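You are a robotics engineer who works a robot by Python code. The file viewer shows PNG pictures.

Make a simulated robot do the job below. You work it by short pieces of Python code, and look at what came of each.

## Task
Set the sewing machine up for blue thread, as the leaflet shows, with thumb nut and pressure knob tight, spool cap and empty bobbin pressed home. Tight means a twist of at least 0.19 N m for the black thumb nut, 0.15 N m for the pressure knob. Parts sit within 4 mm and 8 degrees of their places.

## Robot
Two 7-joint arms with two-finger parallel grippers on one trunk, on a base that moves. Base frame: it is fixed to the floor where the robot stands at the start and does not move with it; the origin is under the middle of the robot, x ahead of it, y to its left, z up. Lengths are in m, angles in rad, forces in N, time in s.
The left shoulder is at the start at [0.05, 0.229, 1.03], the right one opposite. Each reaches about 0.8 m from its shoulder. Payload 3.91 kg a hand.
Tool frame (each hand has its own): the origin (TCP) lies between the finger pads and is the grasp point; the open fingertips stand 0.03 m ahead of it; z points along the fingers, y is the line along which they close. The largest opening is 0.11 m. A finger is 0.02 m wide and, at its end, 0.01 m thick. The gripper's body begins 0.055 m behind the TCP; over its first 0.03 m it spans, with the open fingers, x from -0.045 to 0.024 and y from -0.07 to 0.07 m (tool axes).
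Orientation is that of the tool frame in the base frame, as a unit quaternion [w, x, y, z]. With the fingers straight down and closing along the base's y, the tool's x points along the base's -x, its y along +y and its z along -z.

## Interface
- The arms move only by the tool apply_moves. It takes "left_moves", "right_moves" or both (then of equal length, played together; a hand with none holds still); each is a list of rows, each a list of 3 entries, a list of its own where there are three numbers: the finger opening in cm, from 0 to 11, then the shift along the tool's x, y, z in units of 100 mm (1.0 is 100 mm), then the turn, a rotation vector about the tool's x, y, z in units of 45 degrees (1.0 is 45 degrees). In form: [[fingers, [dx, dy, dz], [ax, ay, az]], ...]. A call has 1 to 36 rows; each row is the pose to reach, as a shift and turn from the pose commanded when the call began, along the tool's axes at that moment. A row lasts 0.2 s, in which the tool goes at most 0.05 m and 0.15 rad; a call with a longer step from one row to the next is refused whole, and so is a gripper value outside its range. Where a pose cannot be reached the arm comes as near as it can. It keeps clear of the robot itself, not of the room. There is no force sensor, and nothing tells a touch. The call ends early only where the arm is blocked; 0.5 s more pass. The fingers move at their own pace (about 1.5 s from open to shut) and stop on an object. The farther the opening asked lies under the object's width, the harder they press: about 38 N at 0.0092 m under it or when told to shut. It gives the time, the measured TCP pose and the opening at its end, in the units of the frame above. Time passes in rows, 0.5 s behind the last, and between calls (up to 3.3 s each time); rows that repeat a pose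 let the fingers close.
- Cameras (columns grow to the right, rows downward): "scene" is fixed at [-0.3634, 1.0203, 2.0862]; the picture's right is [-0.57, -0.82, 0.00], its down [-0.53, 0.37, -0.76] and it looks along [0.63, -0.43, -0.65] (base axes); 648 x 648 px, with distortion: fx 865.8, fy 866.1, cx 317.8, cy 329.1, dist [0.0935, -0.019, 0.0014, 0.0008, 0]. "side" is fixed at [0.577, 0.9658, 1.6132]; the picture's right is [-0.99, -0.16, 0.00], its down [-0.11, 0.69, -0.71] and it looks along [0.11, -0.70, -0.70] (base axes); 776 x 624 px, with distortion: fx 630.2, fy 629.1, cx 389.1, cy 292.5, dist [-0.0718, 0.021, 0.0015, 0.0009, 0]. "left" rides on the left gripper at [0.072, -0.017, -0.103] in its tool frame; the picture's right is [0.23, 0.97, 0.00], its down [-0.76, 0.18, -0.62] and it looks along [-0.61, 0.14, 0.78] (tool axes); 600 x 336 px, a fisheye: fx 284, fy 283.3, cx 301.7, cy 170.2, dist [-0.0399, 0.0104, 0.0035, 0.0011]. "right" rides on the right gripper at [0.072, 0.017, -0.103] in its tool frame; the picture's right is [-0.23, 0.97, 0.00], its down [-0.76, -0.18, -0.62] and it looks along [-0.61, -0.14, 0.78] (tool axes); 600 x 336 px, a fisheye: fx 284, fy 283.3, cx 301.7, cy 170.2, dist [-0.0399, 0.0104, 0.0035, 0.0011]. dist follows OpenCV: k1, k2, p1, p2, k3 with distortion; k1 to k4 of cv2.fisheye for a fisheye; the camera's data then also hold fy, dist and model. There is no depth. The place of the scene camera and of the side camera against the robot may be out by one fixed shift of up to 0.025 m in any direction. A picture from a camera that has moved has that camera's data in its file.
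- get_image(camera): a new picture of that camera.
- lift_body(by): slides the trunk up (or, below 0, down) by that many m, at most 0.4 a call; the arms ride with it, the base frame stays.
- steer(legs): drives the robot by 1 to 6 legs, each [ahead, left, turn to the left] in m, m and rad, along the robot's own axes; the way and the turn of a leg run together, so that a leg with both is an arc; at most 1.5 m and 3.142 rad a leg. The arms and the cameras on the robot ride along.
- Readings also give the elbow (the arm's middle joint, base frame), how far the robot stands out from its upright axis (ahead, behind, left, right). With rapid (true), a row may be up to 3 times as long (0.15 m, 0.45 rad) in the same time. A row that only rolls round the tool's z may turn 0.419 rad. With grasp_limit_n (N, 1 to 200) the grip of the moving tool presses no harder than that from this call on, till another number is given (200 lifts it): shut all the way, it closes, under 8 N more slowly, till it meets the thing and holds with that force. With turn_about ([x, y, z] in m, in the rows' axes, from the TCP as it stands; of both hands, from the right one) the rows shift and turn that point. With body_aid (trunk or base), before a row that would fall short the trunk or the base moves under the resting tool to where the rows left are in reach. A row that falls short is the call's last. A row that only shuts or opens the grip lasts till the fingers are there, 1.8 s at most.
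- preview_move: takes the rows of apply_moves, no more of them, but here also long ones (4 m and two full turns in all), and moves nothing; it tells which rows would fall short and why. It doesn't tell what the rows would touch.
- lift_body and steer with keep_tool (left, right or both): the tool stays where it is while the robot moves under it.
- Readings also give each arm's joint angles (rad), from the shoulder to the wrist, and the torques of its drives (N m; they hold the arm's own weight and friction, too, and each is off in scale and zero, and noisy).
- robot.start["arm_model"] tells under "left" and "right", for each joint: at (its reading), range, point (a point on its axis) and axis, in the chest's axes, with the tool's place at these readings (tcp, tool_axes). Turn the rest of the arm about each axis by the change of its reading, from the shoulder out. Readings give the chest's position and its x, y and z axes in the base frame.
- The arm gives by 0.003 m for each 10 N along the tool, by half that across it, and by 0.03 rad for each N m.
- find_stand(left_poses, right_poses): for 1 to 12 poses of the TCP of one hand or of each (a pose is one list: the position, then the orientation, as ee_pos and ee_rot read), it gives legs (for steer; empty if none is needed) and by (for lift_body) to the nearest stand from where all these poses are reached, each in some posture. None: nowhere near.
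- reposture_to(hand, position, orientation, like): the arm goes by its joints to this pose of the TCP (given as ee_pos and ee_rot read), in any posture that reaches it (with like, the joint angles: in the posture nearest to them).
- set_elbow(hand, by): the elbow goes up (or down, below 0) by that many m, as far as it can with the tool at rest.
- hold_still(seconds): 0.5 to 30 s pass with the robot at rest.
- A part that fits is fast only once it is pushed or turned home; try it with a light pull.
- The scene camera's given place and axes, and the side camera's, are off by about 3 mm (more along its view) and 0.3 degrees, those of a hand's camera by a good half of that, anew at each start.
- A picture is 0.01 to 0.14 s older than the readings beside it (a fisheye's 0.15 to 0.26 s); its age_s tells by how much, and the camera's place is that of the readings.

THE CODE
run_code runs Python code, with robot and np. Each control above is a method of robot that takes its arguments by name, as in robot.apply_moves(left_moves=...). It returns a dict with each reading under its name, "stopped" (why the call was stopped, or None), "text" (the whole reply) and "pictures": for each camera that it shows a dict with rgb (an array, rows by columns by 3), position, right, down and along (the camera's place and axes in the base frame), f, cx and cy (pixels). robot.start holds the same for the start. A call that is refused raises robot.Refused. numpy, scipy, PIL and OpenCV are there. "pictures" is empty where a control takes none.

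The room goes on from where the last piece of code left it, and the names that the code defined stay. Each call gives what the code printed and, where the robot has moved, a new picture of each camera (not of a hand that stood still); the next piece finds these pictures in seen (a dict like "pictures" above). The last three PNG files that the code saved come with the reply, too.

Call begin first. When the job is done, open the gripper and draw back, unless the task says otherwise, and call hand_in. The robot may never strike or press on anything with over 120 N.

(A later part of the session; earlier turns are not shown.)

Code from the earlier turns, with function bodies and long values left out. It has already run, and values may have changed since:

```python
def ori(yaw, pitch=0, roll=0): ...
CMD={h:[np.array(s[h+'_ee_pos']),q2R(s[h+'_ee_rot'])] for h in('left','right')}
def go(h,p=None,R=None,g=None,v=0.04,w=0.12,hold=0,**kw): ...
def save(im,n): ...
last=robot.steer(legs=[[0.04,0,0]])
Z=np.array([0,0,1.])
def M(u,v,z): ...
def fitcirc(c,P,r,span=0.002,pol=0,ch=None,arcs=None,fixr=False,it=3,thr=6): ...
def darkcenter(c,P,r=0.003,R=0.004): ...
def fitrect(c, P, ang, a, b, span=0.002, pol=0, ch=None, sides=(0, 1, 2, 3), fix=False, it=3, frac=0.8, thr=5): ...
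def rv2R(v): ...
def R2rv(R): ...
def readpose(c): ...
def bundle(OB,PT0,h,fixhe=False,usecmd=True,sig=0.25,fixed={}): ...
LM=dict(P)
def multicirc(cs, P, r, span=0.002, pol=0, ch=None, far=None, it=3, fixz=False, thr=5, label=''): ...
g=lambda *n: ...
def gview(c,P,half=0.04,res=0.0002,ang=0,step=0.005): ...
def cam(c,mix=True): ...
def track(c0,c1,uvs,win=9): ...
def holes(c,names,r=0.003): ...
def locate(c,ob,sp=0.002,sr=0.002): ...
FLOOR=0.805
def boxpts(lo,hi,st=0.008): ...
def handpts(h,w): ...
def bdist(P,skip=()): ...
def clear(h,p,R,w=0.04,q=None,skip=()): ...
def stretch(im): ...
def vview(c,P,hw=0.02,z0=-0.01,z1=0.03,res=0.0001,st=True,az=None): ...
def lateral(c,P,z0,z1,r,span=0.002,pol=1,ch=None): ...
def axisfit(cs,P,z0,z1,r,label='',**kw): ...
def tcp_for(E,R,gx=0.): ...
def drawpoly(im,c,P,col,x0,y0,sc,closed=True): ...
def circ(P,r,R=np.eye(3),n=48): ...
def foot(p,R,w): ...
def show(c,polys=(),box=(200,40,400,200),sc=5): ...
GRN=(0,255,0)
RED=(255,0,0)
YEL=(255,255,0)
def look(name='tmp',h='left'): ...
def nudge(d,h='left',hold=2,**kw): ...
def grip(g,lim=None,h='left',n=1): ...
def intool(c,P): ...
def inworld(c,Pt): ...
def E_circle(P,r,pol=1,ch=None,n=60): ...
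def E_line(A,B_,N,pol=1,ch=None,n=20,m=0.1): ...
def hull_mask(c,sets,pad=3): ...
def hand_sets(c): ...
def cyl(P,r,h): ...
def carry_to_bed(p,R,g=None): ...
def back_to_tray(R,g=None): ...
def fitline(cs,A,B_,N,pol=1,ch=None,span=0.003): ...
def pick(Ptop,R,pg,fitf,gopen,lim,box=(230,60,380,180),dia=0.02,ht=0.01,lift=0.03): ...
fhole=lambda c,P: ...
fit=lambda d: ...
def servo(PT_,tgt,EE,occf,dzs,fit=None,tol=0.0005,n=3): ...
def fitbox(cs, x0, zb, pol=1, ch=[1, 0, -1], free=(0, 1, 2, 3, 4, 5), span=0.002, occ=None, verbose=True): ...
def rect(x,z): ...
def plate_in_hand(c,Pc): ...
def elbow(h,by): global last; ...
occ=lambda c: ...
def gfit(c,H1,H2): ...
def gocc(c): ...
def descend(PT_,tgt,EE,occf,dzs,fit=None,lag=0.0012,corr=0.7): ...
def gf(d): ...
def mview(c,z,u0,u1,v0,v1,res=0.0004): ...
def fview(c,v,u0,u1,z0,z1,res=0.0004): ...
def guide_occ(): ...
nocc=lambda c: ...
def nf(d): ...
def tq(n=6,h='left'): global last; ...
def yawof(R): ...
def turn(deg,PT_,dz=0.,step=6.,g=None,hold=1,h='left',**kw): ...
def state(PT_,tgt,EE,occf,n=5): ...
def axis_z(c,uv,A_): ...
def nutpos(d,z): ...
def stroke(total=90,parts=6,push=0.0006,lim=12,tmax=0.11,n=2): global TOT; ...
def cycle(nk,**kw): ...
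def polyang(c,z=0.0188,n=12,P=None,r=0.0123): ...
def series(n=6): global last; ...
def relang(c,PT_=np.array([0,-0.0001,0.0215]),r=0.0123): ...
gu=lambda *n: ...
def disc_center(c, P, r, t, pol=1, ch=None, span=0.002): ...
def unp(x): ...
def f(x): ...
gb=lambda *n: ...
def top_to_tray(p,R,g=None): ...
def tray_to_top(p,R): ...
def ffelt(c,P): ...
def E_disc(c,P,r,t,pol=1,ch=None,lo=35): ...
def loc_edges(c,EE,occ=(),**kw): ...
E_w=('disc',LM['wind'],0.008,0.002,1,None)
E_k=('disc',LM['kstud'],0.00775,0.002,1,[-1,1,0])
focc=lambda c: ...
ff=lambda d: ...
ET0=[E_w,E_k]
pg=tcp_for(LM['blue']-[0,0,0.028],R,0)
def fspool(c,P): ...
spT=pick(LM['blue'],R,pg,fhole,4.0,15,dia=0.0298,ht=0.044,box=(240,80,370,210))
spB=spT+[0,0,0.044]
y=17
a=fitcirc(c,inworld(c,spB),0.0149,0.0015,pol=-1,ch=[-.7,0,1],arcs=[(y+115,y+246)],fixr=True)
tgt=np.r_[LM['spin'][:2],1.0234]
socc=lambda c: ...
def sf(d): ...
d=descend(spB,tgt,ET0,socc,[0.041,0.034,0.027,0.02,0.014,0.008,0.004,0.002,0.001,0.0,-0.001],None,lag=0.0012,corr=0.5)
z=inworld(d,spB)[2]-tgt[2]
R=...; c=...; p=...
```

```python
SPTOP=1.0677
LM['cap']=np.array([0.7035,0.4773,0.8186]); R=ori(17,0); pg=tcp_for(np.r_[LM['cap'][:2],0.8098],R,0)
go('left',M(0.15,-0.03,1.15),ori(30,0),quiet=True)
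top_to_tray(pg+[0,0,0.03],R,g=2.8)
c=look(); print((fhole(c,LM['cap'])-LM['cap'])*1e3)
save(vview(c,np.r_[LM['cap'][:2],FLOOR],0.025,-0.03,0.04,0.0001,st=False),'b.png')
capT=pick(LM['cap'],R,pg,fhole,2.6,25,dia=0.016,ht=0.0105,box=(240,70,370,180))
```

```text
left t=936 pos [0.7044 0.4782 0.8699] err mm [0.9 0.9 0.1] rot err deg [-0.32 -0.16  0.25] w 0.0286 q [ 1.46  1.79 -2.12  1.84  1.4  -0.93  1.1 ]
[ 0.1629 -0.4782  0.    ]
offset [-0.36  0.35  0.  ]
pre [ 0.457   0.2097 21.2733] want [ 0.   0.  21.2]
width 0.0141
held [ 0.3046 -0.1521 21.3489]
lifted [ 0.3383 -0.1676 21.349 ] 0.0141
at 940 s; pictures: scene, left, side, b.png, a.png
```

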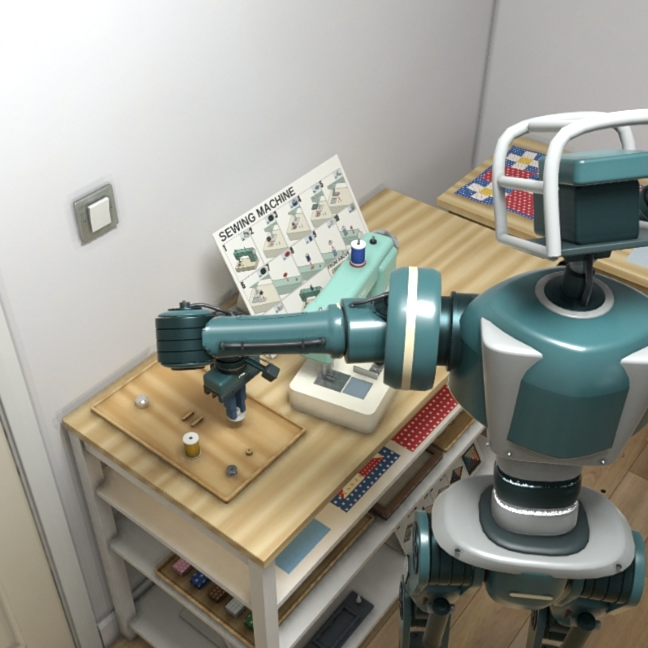

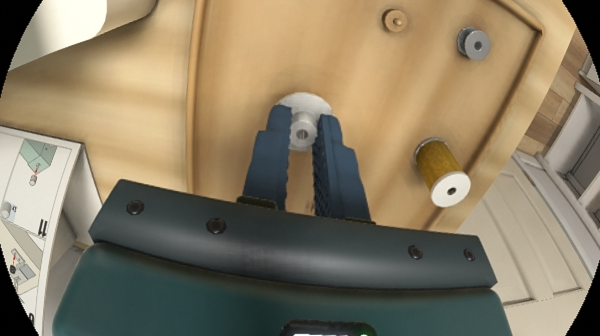

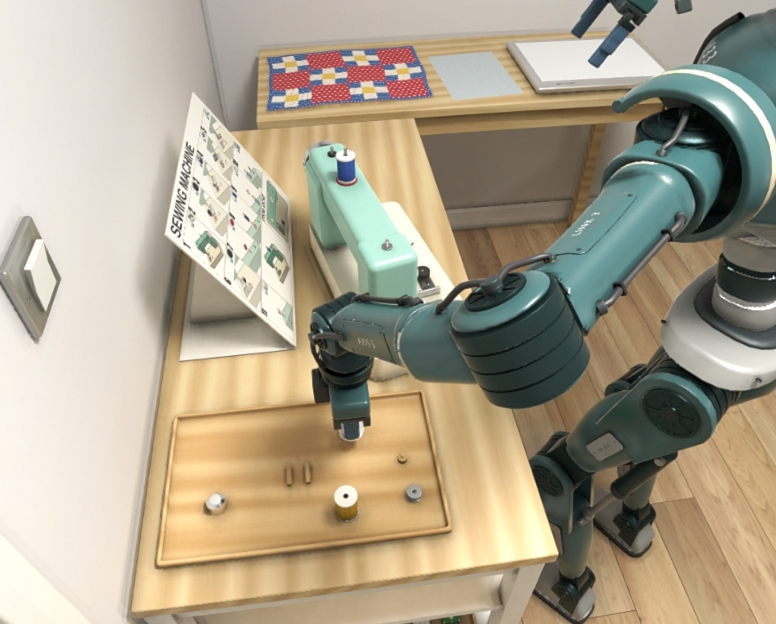

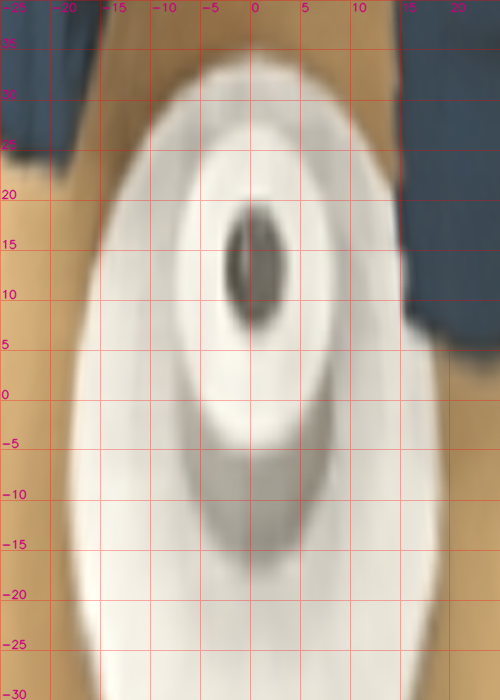

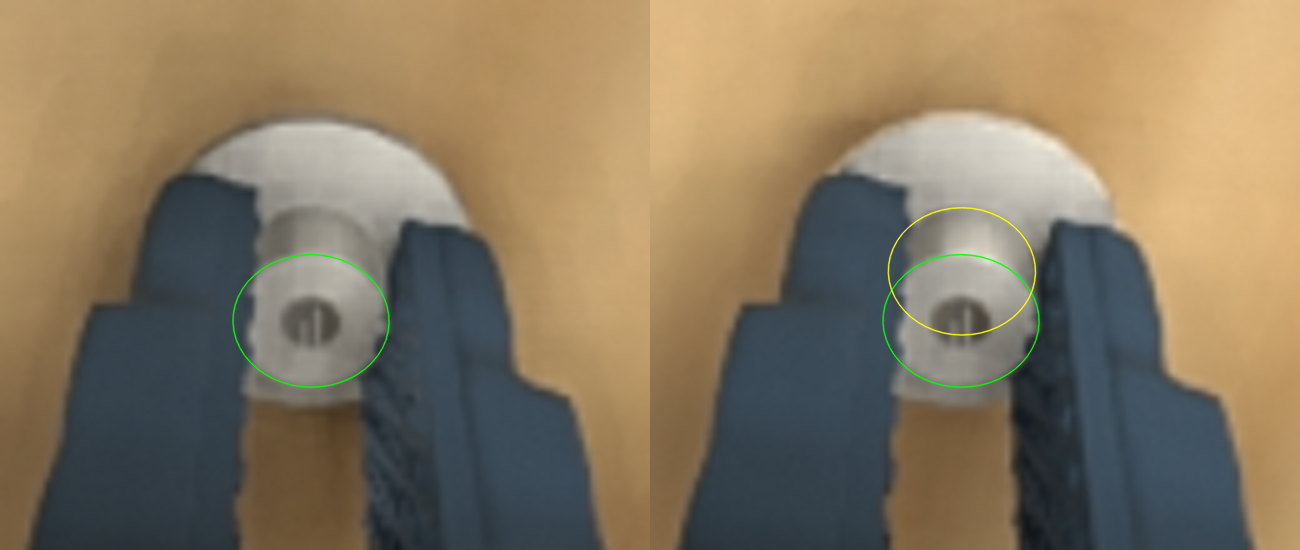

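```python
capB=capT+[0,0,0.014]
R=ori(30,0); tgt=np.r_[LM['spin'][:2],SPTOP]; p=tgt+[0,0,0.019]-R@capB
tray_to_top(p,R)
cocc=lambda c:[cyl(inworld(c,capB)+0.0035*Z,0.018,0.0035)]
def cf(d):
    a=fitcirc(d,inworld(d,capT),0.003,0.0012,pol=1,thr=2,fixr=True); return ((intool(d,a['P'])-capT)*1e3).round(2) if a else None
d=servo(capB,tgt,ET0,cocc,[0.019],cf,tol=0.0005,n=1)
d=descend(capB,tgt,ET0,cocc,[0.017,0.0155,0.014,0.0125,0.011,0.0095,0.008,0.0065,0.005,0.0035,0.002,0.0005,-0.001],cf,lag=0.0018,corr=0.5)
save(show(d,[(circ(inworld(d,capT),0.008),GRN)],box=(230,60,380,180),sc=6),'a.png')
```

```text
left t=946 pos [0.7712 0.1359 1.1229] err mm [-0.1 -0.1  0.9] rot err deg [ 0.14 -0.08 -0.09] w 0.0141 q [ 1.56  0.9  -1.35  1.49  1.54 -1.78  1.82]
dz 19.0 err [ 0.35 -0.52 -0.57] vs cmd [ 0.31 -0.57 -0.57] n 84 inl 1.00 inhand [-0.16  0.05  0.  ]
dz 19.0 err [ 0.28 -0.03  0.65] vs cmd [ 0.61 -0.62  0.08] n 84 inl 0.99 inhand [-0.16  0.02  0.  ]
dz 17.0 pos [-0.46  0.36 16.75] vs cmd [ 0.01 -0.22 -0.22] n 84 0.99 [-0.14  0.04  0.  ] [14.15, 0.16, 6.44, 0.55]
dz 15.5 pos [-0.49  0.39 15.74] vs cmd [-0.26 -0.01  0.27] n 84 0.99 [-0.14  0.02  0.  ] [13.79, 0.43, 6.36, 0.67]
dz 14.0 pos [ 0.45 -0.07 14.62] vs cmd [ 0.45 -0.26  0.65] n 84 1.00 [-0.13  0.05  0.  ] [13.66, 0.49, 6.15, 0.91]
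dz 12.5 pos [ 0.32 -0.22 12.6 ] vs cmd [ 0.53 -0.47  0.13] n 84 0.99 [-0.14  0.03  0.  ] [14.15, 0.39, 6.52, 0.58]
dz 11.0 pos [-0.29  0.33 11.37] vs cmd [0.08 0.01 0.4 ] n 84 1.00 [-0.14  0.02  0.  ] [13.49, 0.26, 6.43, 0.41]
dz 9.5 pos [-0.26  0.07  9.4 ] vs cmd [-0.04 -0.15 -0.06] n 84 1.00 [-0.15  0.03  0.  ] [14.34, -0.03, 6.45, 0.34]
dz 8.0 pos [-0.21  0.06  8.08] vs cmd [-0.06 -0.1   0.11] n 84 0.98 [-0.16  0.01  0.  ] [14.05, 0.67, 6.47, 0.78]
dz 6.5 pos [-0.33  0.07  6.79] vs cmd [-0.33 -0.07  0.32] n 84 1.00 [-0.14  0.01  0.  ] [13.98, 0.41, 6.37, 0.86]
dz 5.0 pos [ 0.03 -0.21  5.3 ] vs cmd [-0.14 -0.33  0.33] n 84 1.00 [-0.17  0.01  0.  ] [13.74, 0.26, 6.15, 0.95]
dz 3.5 pos [ 0.11 -0.15  3.14] vs cmd [-0.05 -0.35 -0.33] n 84 0.99 [-0.11 -0.02  0.  ] [13.7, 0.38, 6.35, 0.87]
dz 2.0 pos [ 0.02 -0.15  2.09] vs cmd [-0.08 -0.42  0.12] n 84 1.00 [-0.09  0.    0.  ] [14.05, 0.49, 6.45, 0.72]
dz 0.5 pos [ 0.16 -0.09  0.02] vs cmd [ 0.08 -0.43 -0.45] n 84 1.00 [-0.04 -0.02  0.  ] [14.13, 0.81, 6.57, 0.85]
dz -1.0 pos [ 0.09 -0.14 -0.43] vs cmd [ 0.07 -0.49  0.6 ] n 84 1.00 [-0.05 -0.01  0.  ] [13.26, 0.49, 5.94, 0.72]
at 956 s; pictures: scene, left, side, a.png
```

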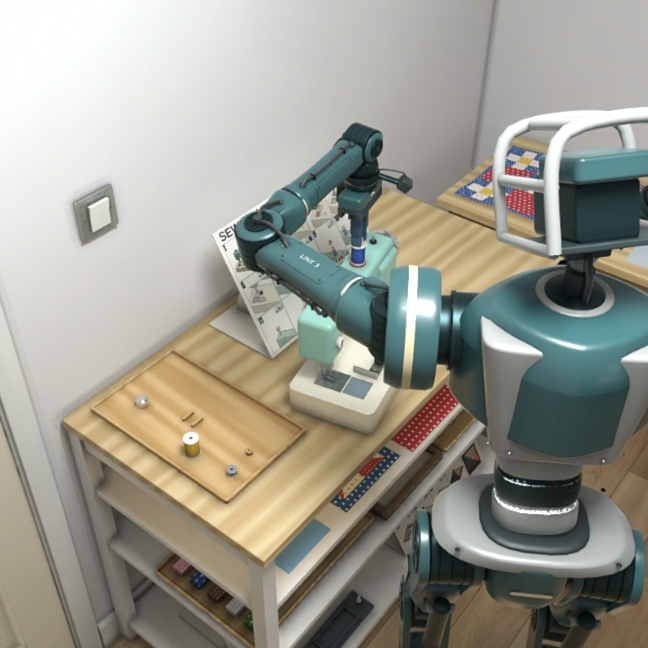

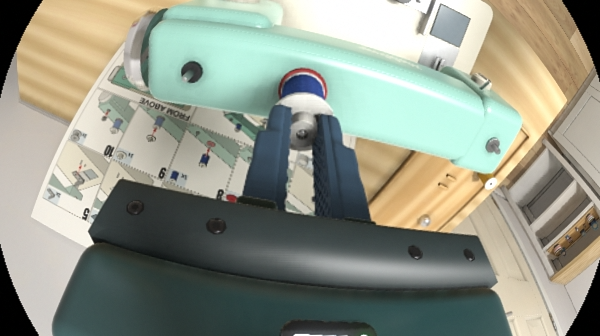

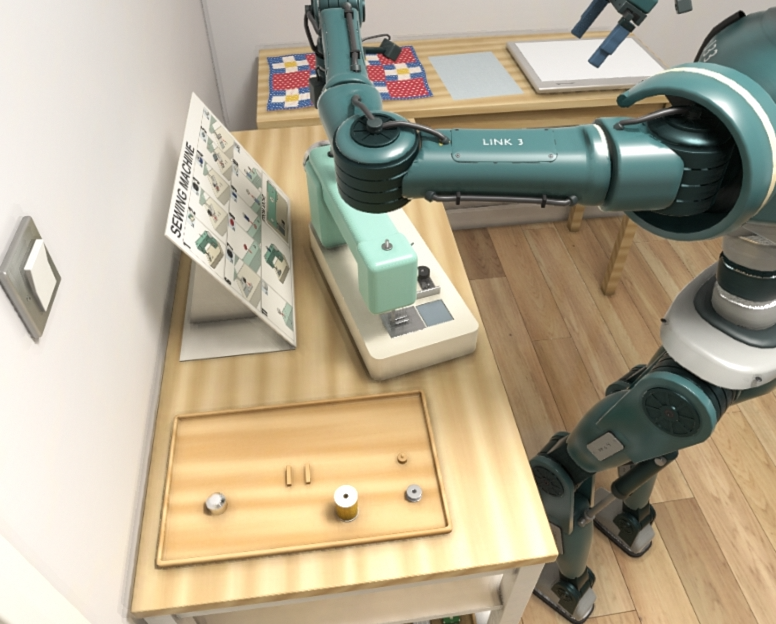

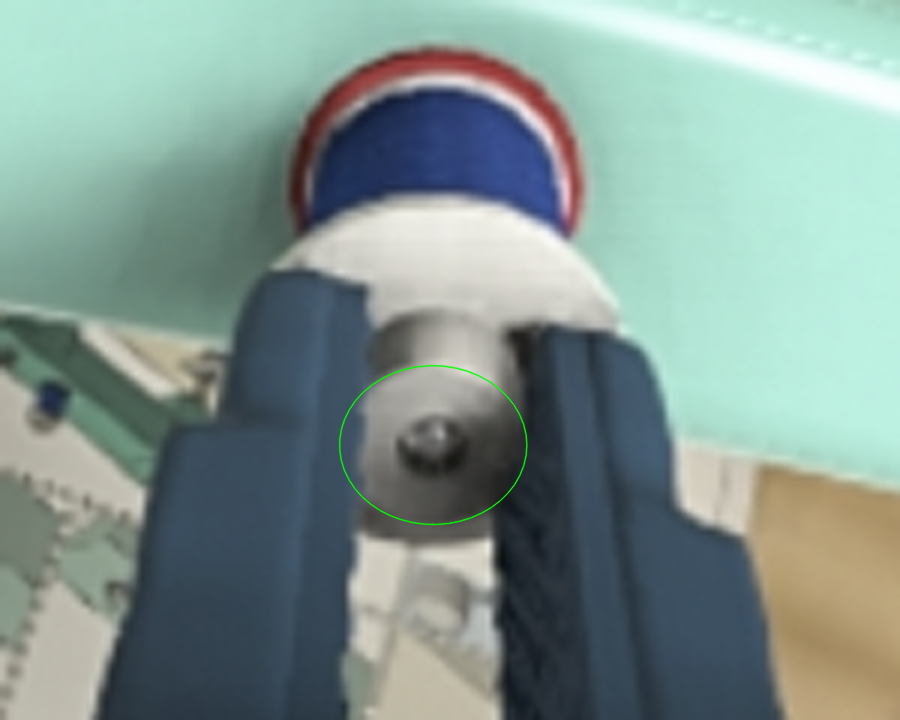

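```python
def probe(PT_,tgt,EE,occf,steps,fit=None,stop=None):
    for s_ in steps:
        nudge([0,0,s_],v=0.002)
        c=look(); d=loc_edges(c,EE,occf(c),verbose=False); off=d['pose'][0]-c['cmd'][0]
        print('step %.1f'%(s_*1e3),'pos',((inworld(d,PT_)-np.array(tgt))*1e3).round(2),'vs cmd',(off*1e3).round(2),'~F %.0f'%(off[2]/0.0003),'%.2f'%d['inl'],(fit(d) if fit else ''),last['left_joint torques'][:4],last['left_gripper_width'])
        if stop and stop(off): break
    return d
d=probe(capB,tgt,ET0,cocc,[-0.0015]*4,cf,stop=lambda o:o[2]>0.0065)
A=show(d,[(circ(inworld(d,capT),0.008),GRN)],box=(250,60,360,170),sc=6)
off=d['pose'][0][2]-CMD['left'][0][2]
d=probe(capB,tgt,ET0,cocc,[off/2,off/2,0.001,0.001],cf,stop=lambda o:o[2]<-0.0012)
save(np.hstack([A,show(d,[(circ(inworld(d,capT),0.008),GRN)],box=(250,60,360,170),sc=6)]),'a.png')
```

```text
step -1.5 pos [ 0.02 -0.11 -0.49] vs cmd [-0.01 -0.46  2.04] ~F 7 1.00 [-0.04  0.01  0.  ] [12.08, -0.02, 5.34, 0.8] 0.0141
step -1.5 pos [-0.13 -0.01 -0.4 ] vs cmd [-0.2  -0.27  3.63] ~F 12 1.00 [-0.08  0.    0.  ] [10.73, -0.47, 3.95, 0.59] 0.0141
step -1.5 pos [-0.33 -0.1  -0.37] vs cmd [-0.47 -0.36  5.16] ~F 17 1.00 [-0.03  0.09 -0.  ] [9.63, -0.13, 3.75, 0.78] 0.0141
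step -1.5 pos [-0.42 -0.13 -0.2 ] vs cmd [-0.57 -0.34  6.83] ~F 23 0.98 [-0.07  0.11 -0.  ] [7.54, -0.4, 2.75, 0.65] 0.0141
step 3.4 pos [-0.29 -0.15 -0.13] vs cmd [-0.36 -0.39  3.48] ~F 12 1.00 [-0.08  0.05 -0.  ] [10.97, 0.81, 4.8, 0.5] 0.0141
step 3.4 pos [-0.13 -0.4   0.31] vs cmd [-0.17 -0.72  0.51] ~F 2 0.99 [-0.14  0.02  0.  ] [13.04, 0.07, 5.95, 0.49] 0.0141
step 1.0 pos [-0.15 -0.41  0.29] vs cmd [-0.18 -0.73 -0.51] ~F -2 1.00 [-0.1   0.03  0.  ] [13.94, 0.08, 6.2, 0.45] 0.0141
step 1.0 pos [-0.17 -0.38  0.43] vs cmd [-0.16 -0.7  -1.37] ~F -5 1.00 [-0.1   0.04 -0.  ] [15.17, 0.15, 7.14, 0.57] 0.0141
at 962 s; pictures: scene, side, a.png
```

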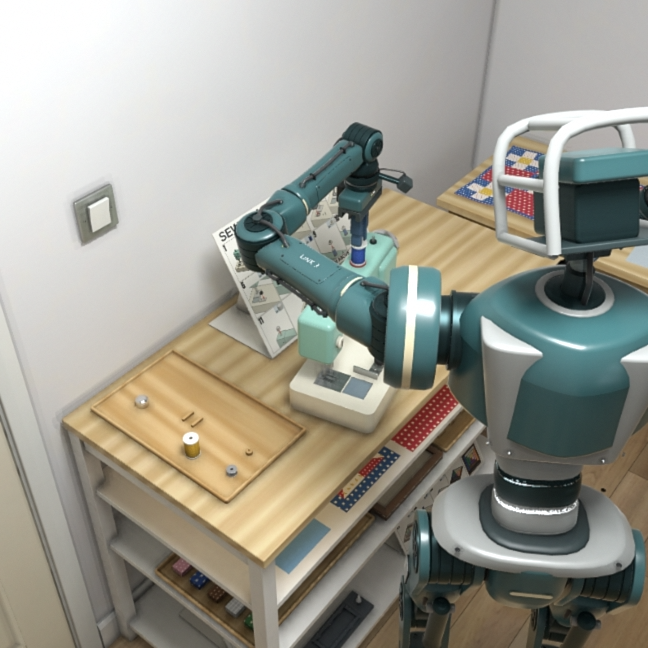

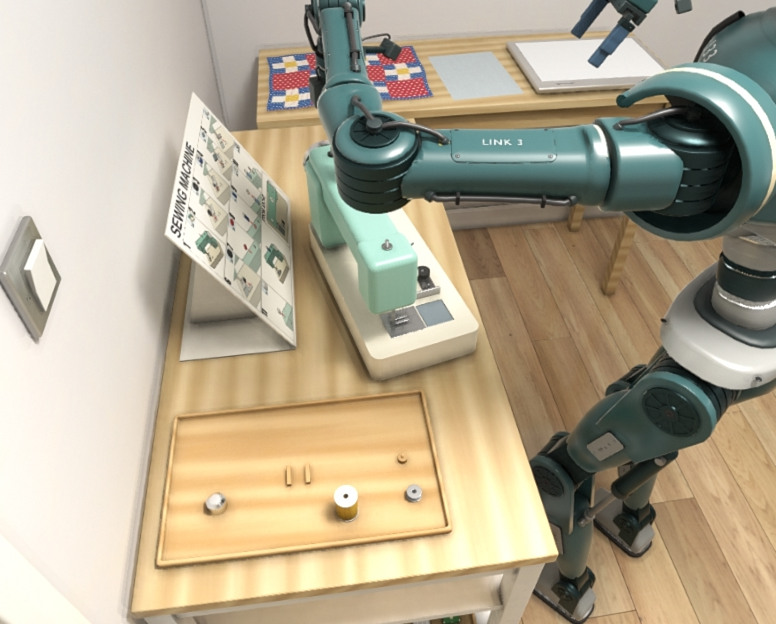

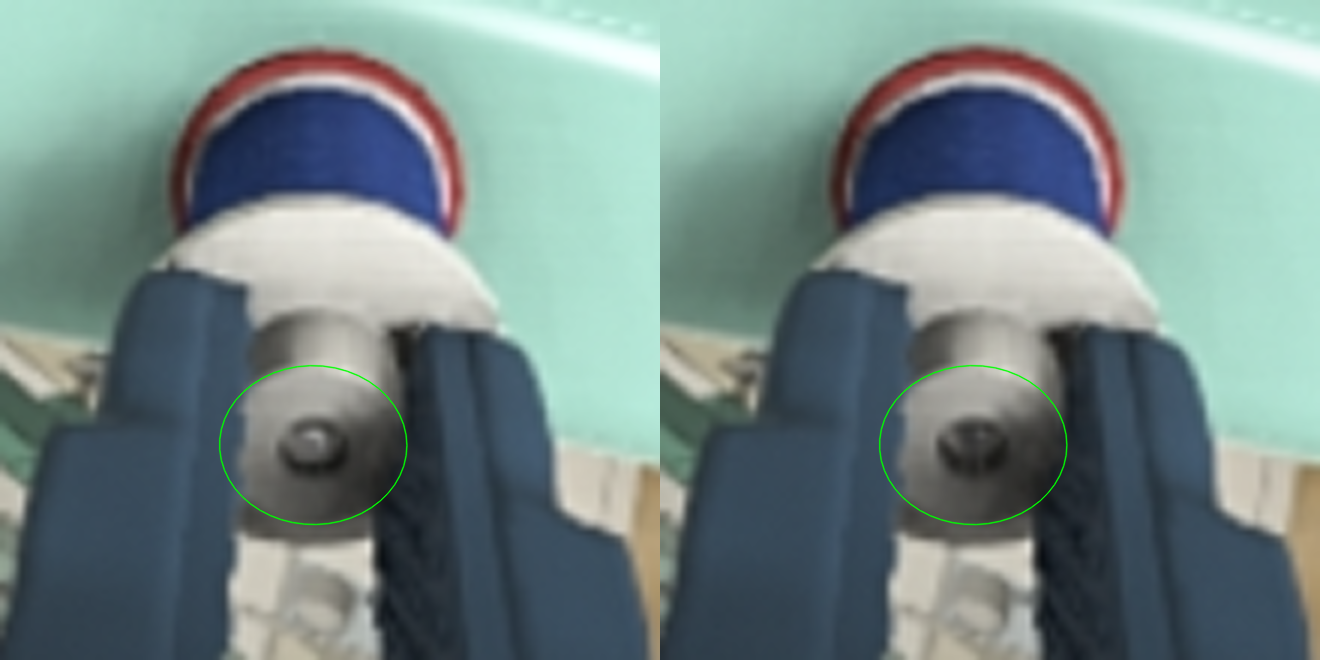

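```python
d=probe(capB,tgt,ET0,cocc,[-0.004,-0.004],cf)
off=d['pose'][0][2]-CMD['left'][0][2]
nudge([0,0,off-0.0002],v=0.003)
grip(2.6,n=3); nudge([0,0,0.035],v=0.01)
K=[]
for p,R in[(M(0.174,-0.02,1.15),ori(30,0)),(M(0.174,-0.05,1.14),ori(30,28)),(M(0.185,-0.015,1.15),ori(-10,0))]:
    go('left',p,R,g=9,hold=3,quiet=True); c=look(); K.append(loc_edges(c,ET0))
multicirc(K,np.r_[LM['spin'][:2],SPTOP+0.014],0.003,0.0015,pol=1,thr=2,label='cap hole'); print(LM['spin'],SPTOP+0.014)
save(np.hstack([show(c,[],box=(240,40,370,170),sc=4) for c in K]),'a.png')
```

```text
step -4.0 pos [-0.12 -0.38  0.33] vs cmd [-0.13 -0.64  2.53] ~F 8 0.99 [-0.13 -0.   -0.  ] [12.95, 0.66, 5.36, 0.15] 0.0141
step -4.0 pos [-0.15 -0.34  0.34] vs cmd [-0.28 -0.56  6.54] ~F 22 1.00 [-0.14 -0.01  0.  ] [8.37, 0.57, 2.77, 0.12] 0.0141
width 0.0263
loc n 84 inl 0.99 shift [0.89 0.18 0.19] rot [-0.02 -0.03  0.07] vs cmd [0.64 0.19 0.18]
loc n 84 inl 0.94 shift [-0.06  0.03 -0.09] rot [ 0.04  0.03 -0.03] vs cmd [-0.35 -0.01 -0.26]
loc n 84 inl 1.00 shift [-0.38  0.17 -0.59] rot [0.01 0.01 0.01] vs cmd [-0.54  0.26  0.38]
cap hole P [0.771  0.1356 1.0819] dia 5.88 med 0.13 n 212 inl 0.87
[0.7711 0.1357 1.0207] 1.0817
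at 972 s; pictures: scene, left, side, a.png
```

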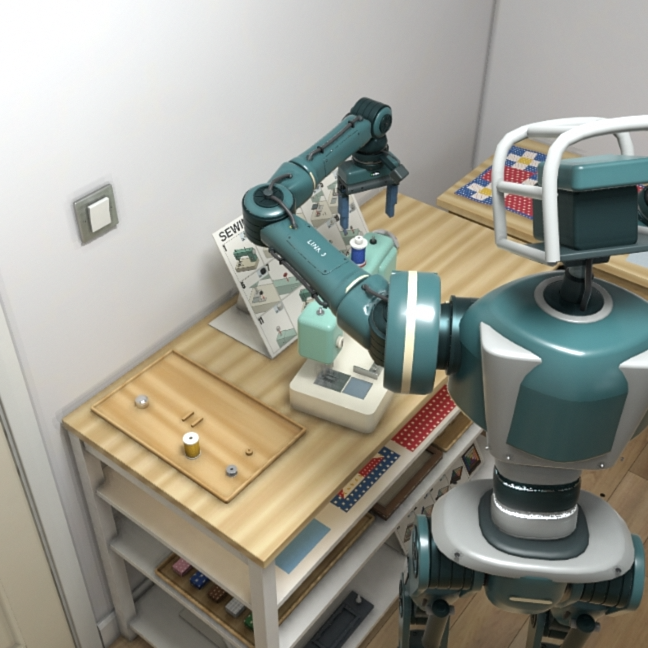

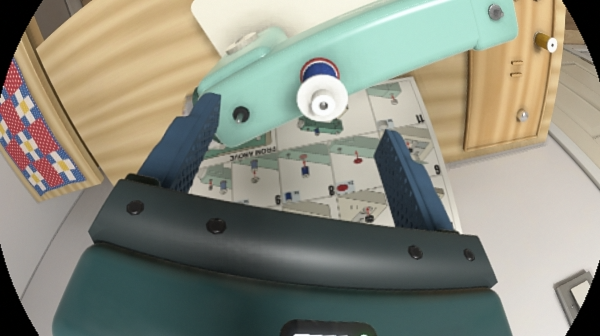

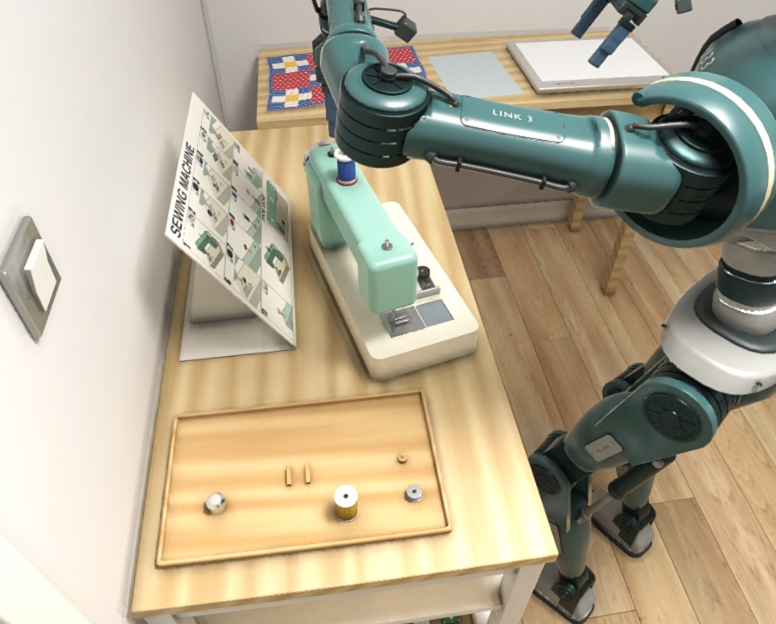

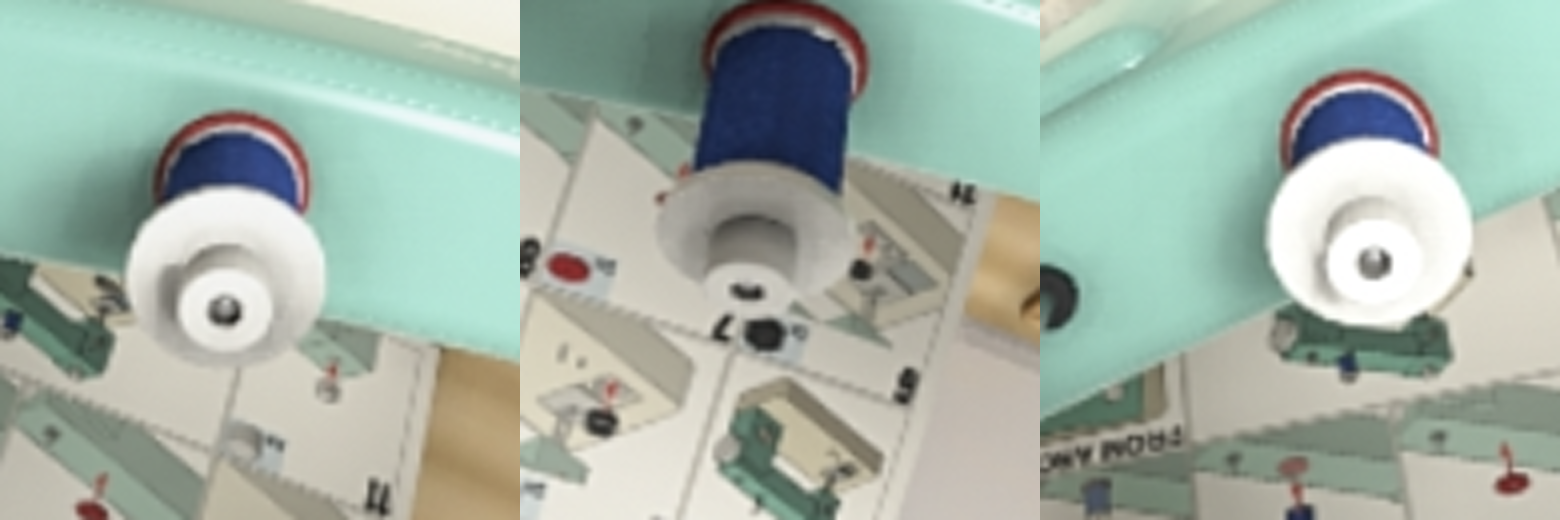

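```python
KC=K
LM['ebob']=np.array([0.604,0.5468,0.8154]); R=ori(17,0); pg=tcp_for(np.r_[LM['ebob'][:2],0.8059],R,0)
go('left',M(0.15,-0.03,1.16),ori(30,0),quiet=True)
print(last['chest position'])
top_to_tray(pg+[0,0,0.03],R,g=3.2)
c=look(); print((fhole(c,LM['ebob'])-LM['ebob'])*1e3)
save(vview(c,np.r_[LM['ebob'][:2],FLOOR],0.02,-0.025,0.035,0.0001,st=False),'b.png')
ebT=pick(LM['ebob'],R,pg,fhole,3.0,20,dia=0.0206,ht=0.011,box=(240,70,370,180))
```

```text
[0.1769, 0.2298, 1.2433]
left t=980 pos [0.6046 0.5465 0.8659] err mm [ 0.6 -0.3  0. ] rot err deg [-0.34 -0.05 -0.2 ] w 0.0318 q [ 1.66  2.27 -2.27  2.05  1.19 -1.05  0.9 ]
[ 0.0233 -0.1357  0.    ]
offset [0.12 1.07 0.  ]
pre [-0.2192 -0.2865 20.1841] want [ 0.   0.  20.5]
width 0.0197
held [ 0.1486 -0.1373 20.1561]
lifted [ 0.1188 -0.1252 20.156 ] 0.0197
at 984 s; pictures: scene, left, side, b.png, a.png
```

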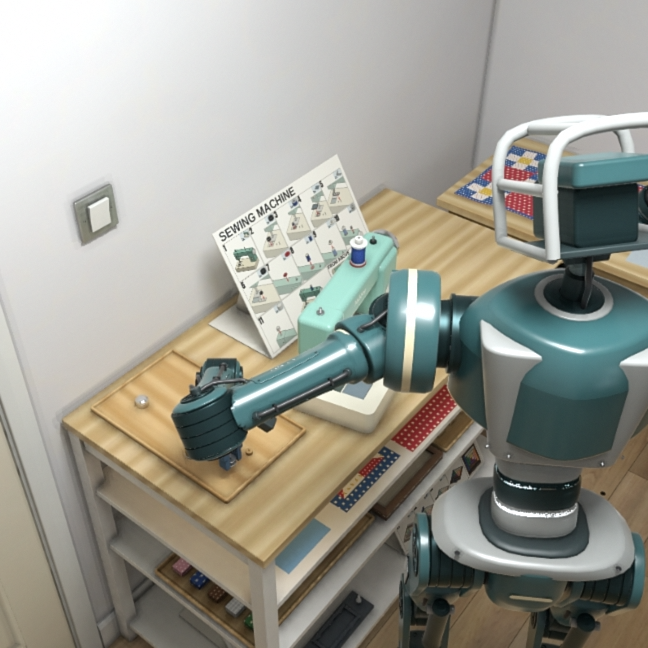

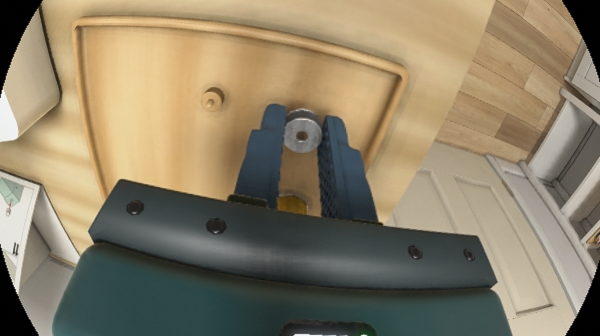

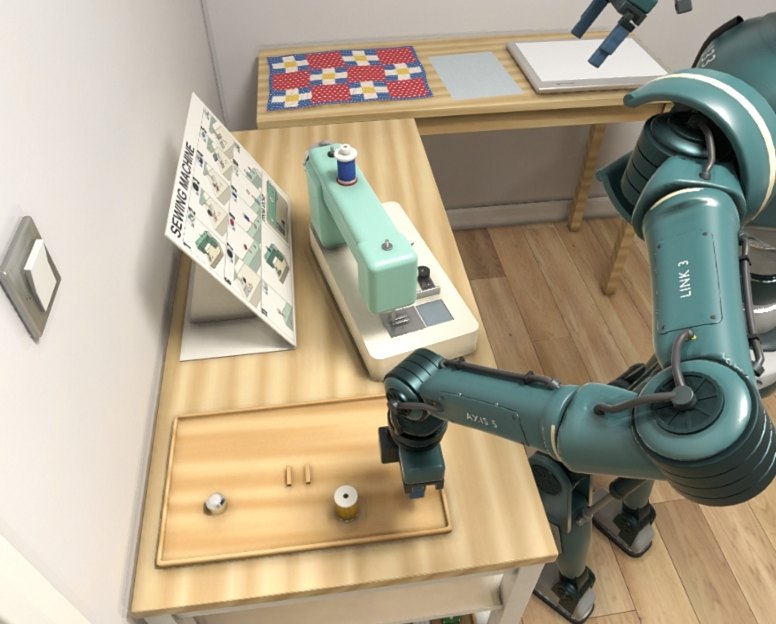

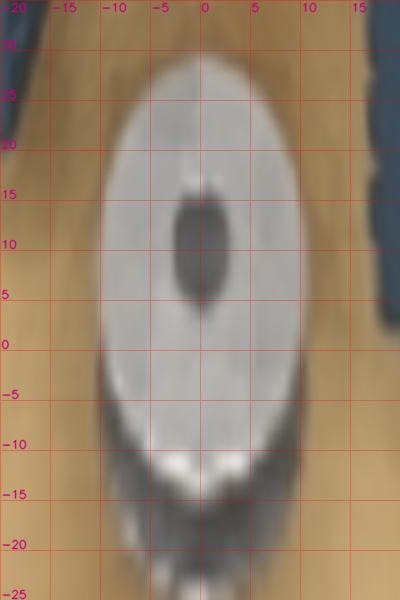

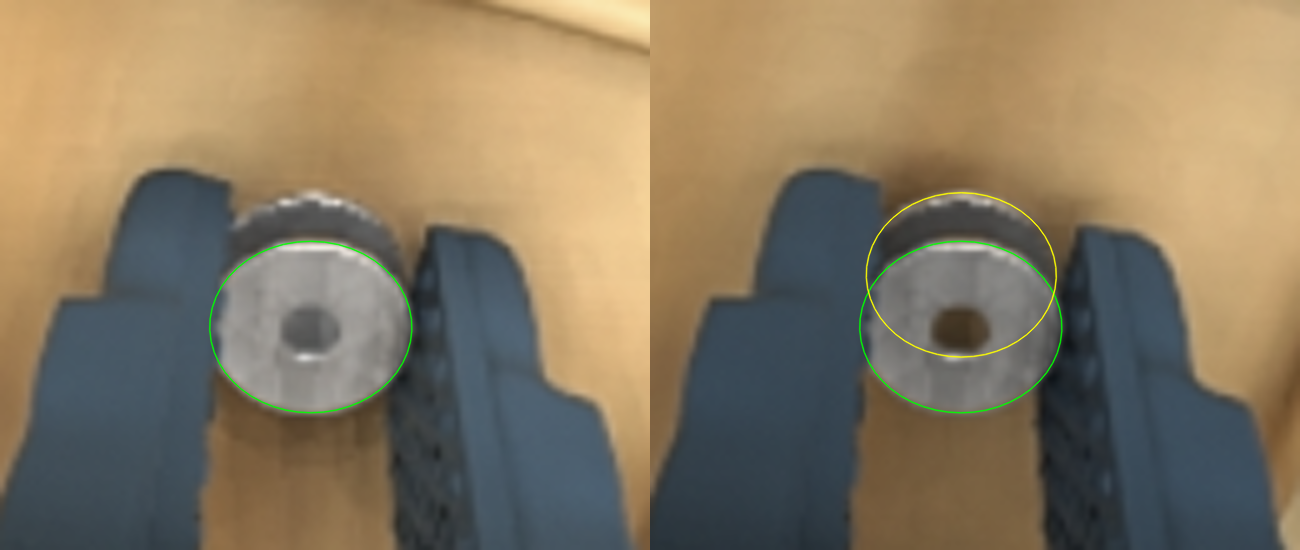

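```python
ebB=ebT+[0,0,0.011]
Rw=ori(5,0); tw=LM['wind'].copy()
pw=tw-Rw@ebB
print(pw, clear('left',pw,Rw,w=0.02))
tray_to_top(pw+[0,0,0.028],Rw)
c=look(); 
E_caph=E_circle((0.771,0.1356,1.0819),0.00295,pol=1)
EW=[E_w,E_k,E_caph]
occw=lambda c:[cyl(inworld(c,ebT),0.012,0.012)]
d=loc_edges(c,EW,occw(c))
print(intool(d,fhole(d,inworld(d,ebT)))*1e3, (inworld(d,ebB)-tw)*1e3)
im=show(d,[(circ(tw,0.008),GRN),(circ(inworld(d,ebT),0.0103),YEL),(circ((0.771,0.1356,1.0819),0.00295),GRN),(circ(LM['kstud'],0.00775),GRN)],box=(0,0,600,336),sc=2)
save(im,'a.png')
```

```text
[0.8114 0.0666 1.0541] ([(0.0112, 'body', 'spin'), (0.0251, 'fing', 'arm'), (0.0528, 'box', 'spin')], array([ 1.72,  0.63, -1.85,  1.1 ,  1.77, -1.45,  1.23]), 0.0)
left t=991 pos [0.8106 0.067  1.0822] err mm [-0.8  0.4  0.1] rot err deg [-0.23 -0.01  0.16] w 0.0197 q [ 1.55  0.65 -1.42  1.1   1.5  -1.68  1.25]
loc n 120 inl 0.97 shift [-0.96  0.63 -0.19] rot [-0.   -0.04  0.05] vs cmd [-1.31  0.81  0.08]
[ 0.167  -0.0539 20.1558] [-1.2841  0.6938 28.0844]
at 991 s; pictures: scene, left, side, a.png
```

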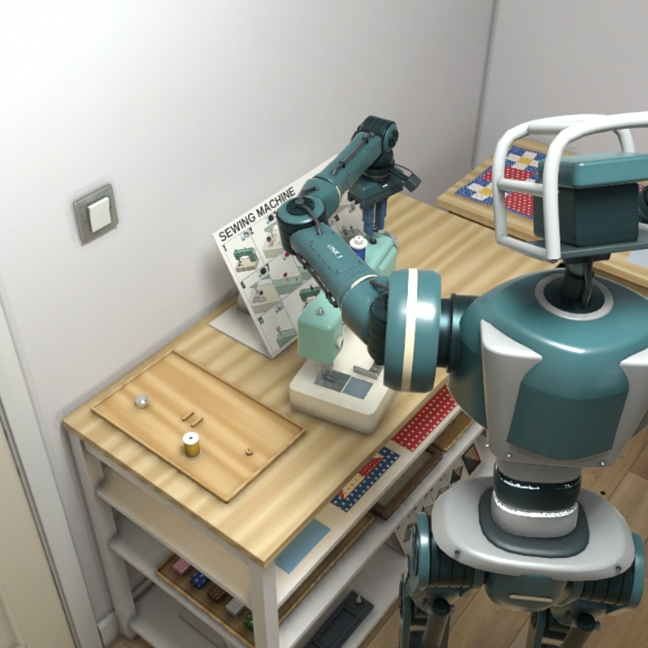

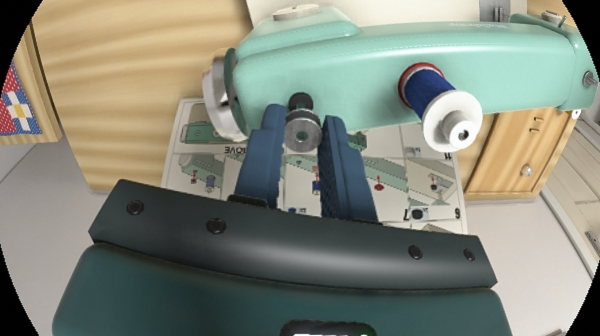

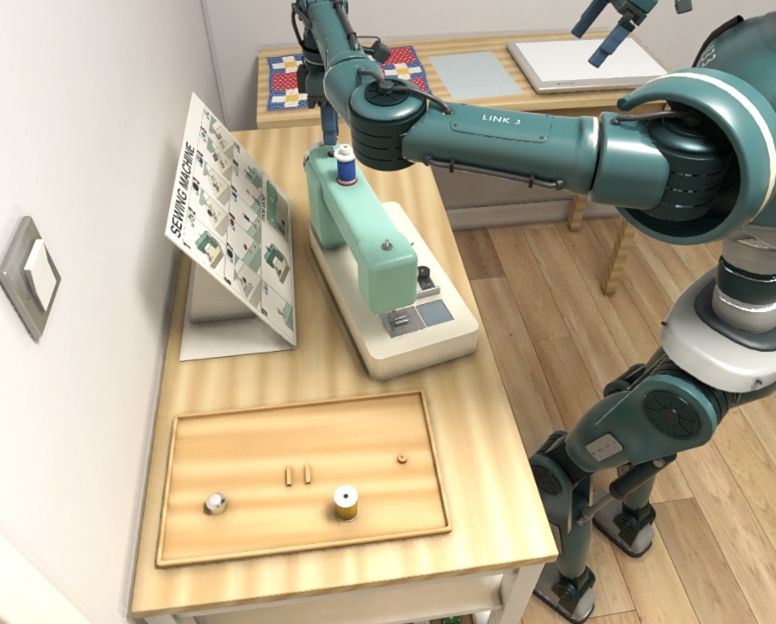

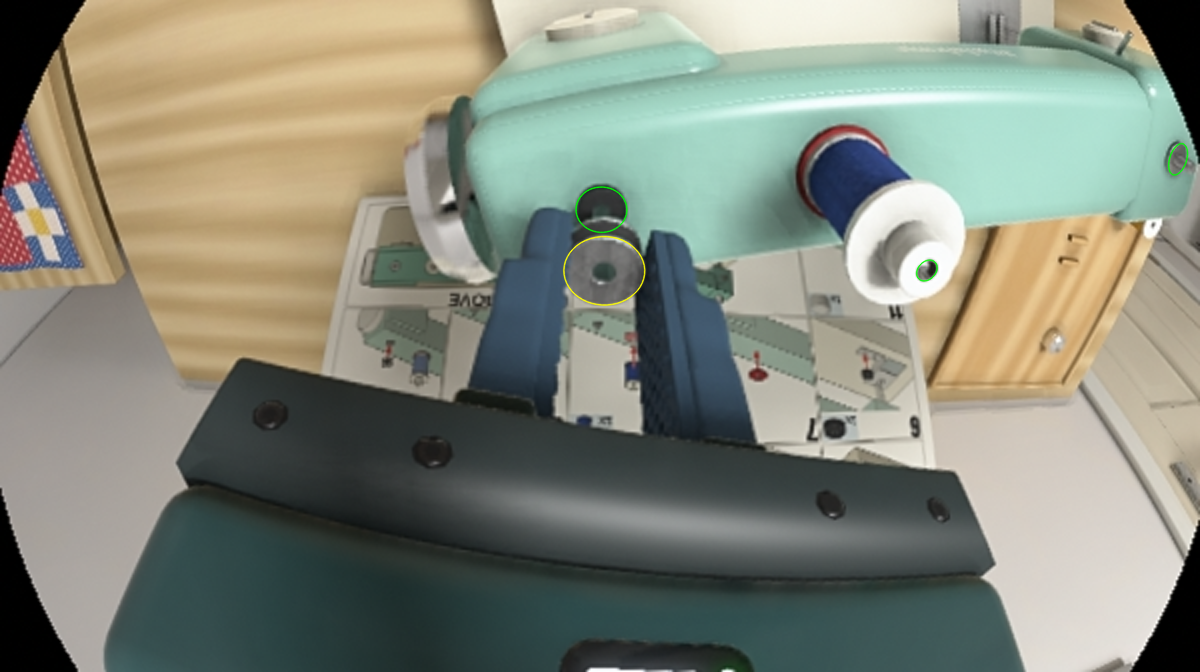

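```python
feb=lambda d:(intool(d,fhole(d,inworld(d,ebT)))*1e3).round(2)
d=servo(ebB,tw,EW,occw,[0.022,0.017],fit=feb,tol=0.0004)
save(show(d,[(circ(tw,0.008),GRN),(circ(inworld(d,ebT),0.0103),YEL),(circ(tw+[0,0,0.013],0.00275),RED)],box=(240,60,380,180),sc=7),'a.png')
```

```text
dz 22.0 err [-1.29  0.67  6.1 ] vs cmd [-1.31  0.79  0.1 ] n 120 inl 0.97 inhand [ 0.16 -0.05 20.16]
dz 22.0 err [-0.06  0.11  0.05] vs cmd [-1.36  0.87  0.15] n 111 inl 0.95 inhand [ 0.15 -0.06 20.16]
dz 17.0 err [-0.07  0.07  5.08] vs cmd [-1.36  0.81  0.18] n 111 inl 0.95 inhand [ 0.15 -0.05 20.16]
dz 17.0 err [ 0.76 -0.52 -0.14] vs cmd [-0.65  0.32  0.04] n 96 inl 0.96 inhand [ 0.13 -0.05 20.16]
dz 17.0 err [-0.17  0.07 -0.04] vs cmd [-0.83  0.41  0.  ] n 95 inl 0.95 inhand [ 0.15 -0.06 20.16]
at 993 s; pictures: scene, left, side, a.png
```

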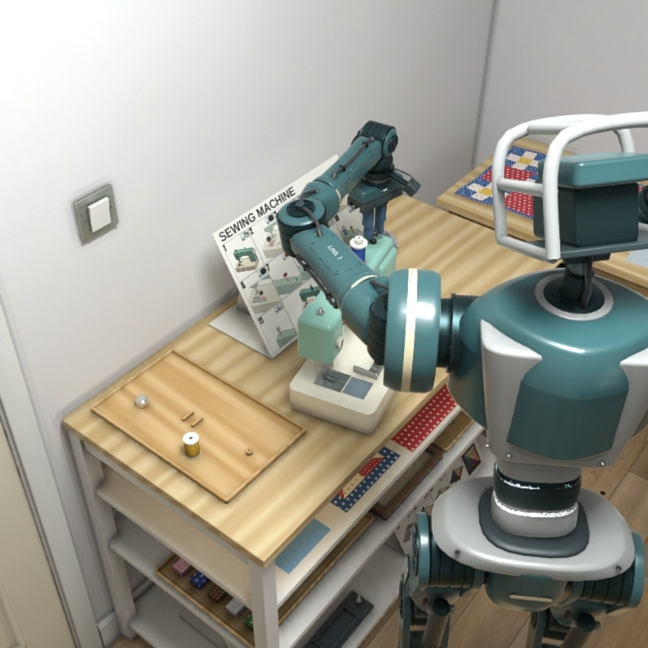

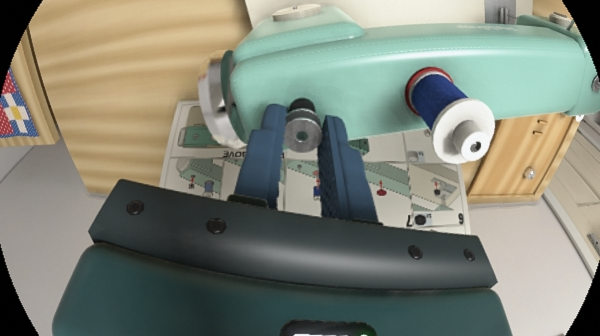

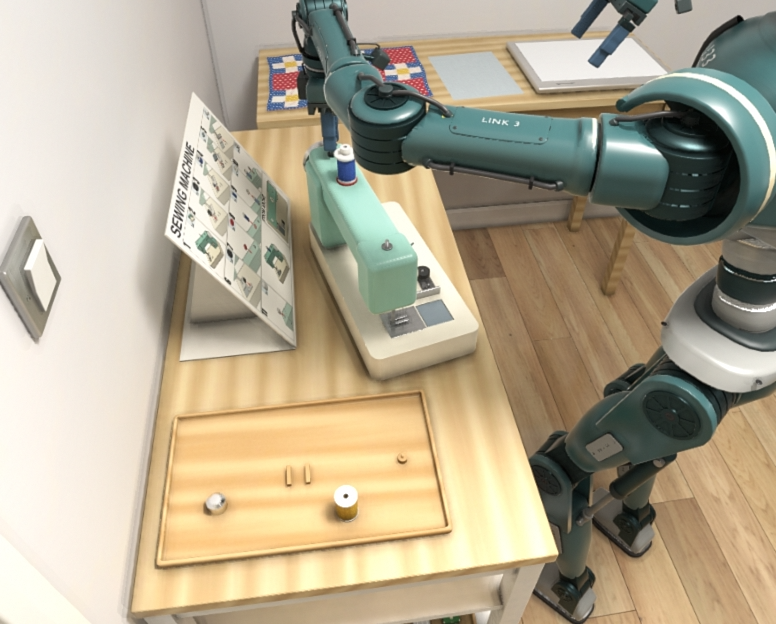

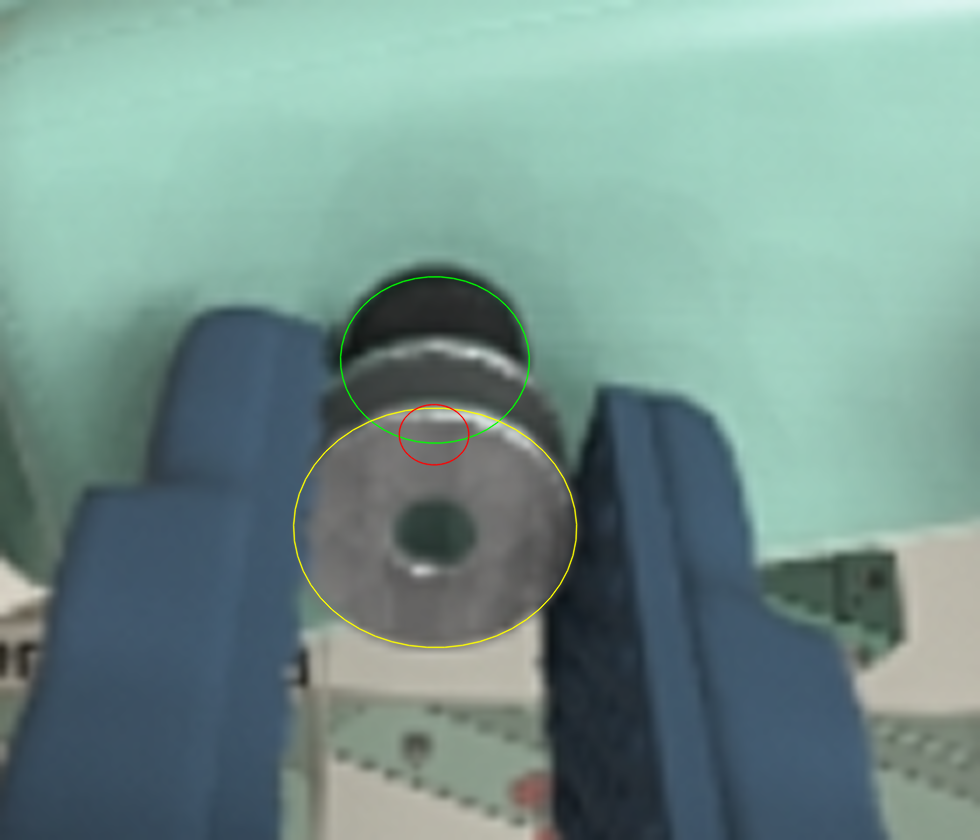

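```python
c=look(); d=loc_edges(c,EW,occw(c))
r1=fitcirc(d,(0.7714,0.1363,1.0234),0.0167,0.0015,pol=1,ch=[-1,1,0]); print(r1 and (r1['P'],r1['r'],r1['frac']))
print([ (k,globals()[k]) for k in ['capT','capB'] if k in globals()])
E_felt=('disc',np.array([0.7714,0.1363,1.0234]),0.0167,0.0025,1,[-1,1,0])
occw2=lambda c:[cyl(inworld(c,ebT),0.012,0.012)]
d2=loc_edges(c,EW+[E_felt],occw(c))
d=descend(ebB,tw,EW,occw,[0.0155,0.014,0.0125,0.011,0.0095,0.008,0.0065],fit=feb)
save(show(d,[(circ(tw,0.008),GRN),(circ(inworld(d,ebT),0.0103),YEL),(circ(tw+[0,0,0.013],0.00275),RED)],box=(240,60,380,180),sc=7),'a.png')
```

```text
loc n 95 inl 0.95 shift [-0.41  0.18  0.1 ] rot [ 0.   -0.07 -0.01] vs cmd [-0.82  0.43 -0.01]
(array([0.7709, 0.1355, 1.0234]), np.float64(0.01711103335307565), np.float64(0.5972222222222222))
[('capT', array([ 0.0003, -0.0002,  0.0213])), ('capB', array([ 0.0003, -0.0002,  0.0353]))]
loc n 129 inl 0.87 shift [-0.36  0.33 -0.07] rot [ 0.01 -0.06 -0.01] vs cmd [-0.76  0.59 -0.18]
dz 15.5 pos [ 0.77 -0.41 15.83] vs cmd [ 0.03 -0.01  0.33] n 93 0.95 [ 0.13 -0.06 20.16] [16.93, -0.01, 5.88, 1.08]
dz 14.0 pos [-0.09  0.11 13.6 ] vs cmd [-0.32  0.23 -0.4 ] n 82 0.90 [ 0.13 -0.06 20.16] [16.88, 0.21, 5.64, 0.7]
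dz 12.5 pos [-0.27 -0.14 12.84] vs cmd [-0.54  0.06  0.34] n 74 0.88 [ 0.12 -0.06 20.16] [16.61, 0.09, 5.73, 1.33]
dz 11.0 pos [-0.08 -0.33 11.68] vs cmd [-0.53 -0.23  0.68] n 68 0.91 [ 0.11 -0.07 20.16] [16.53, 0.46, 5.78, 0.92]
dz 9.5 pos [-0.08 -0.08 10.34] vs cmd [-0.5  -0.17  0.84] n 60 0.90 [ 0.13 -0.07 20.16] [15.85, 1.74, 5.26, 0.46]
dz 8.0 pos [ 0.06 -0.05  8.68] vs cmd [-0.37 -0.23  0.68] n 60 0.92 [ 0.11 -0.06 20.16] [16.27, 1.41, 5.12, 0.0]
dz 6.5 pos [ 0.09 -0.34  7.65] vs cmd [-0.29 -0.55  1.16] n 60 0.88 [ 0.13 -0.02 20.16] [16.24, 1.43, 5.14, -0.16]
at 999 s; pictures: scene, left, side, a.png
```

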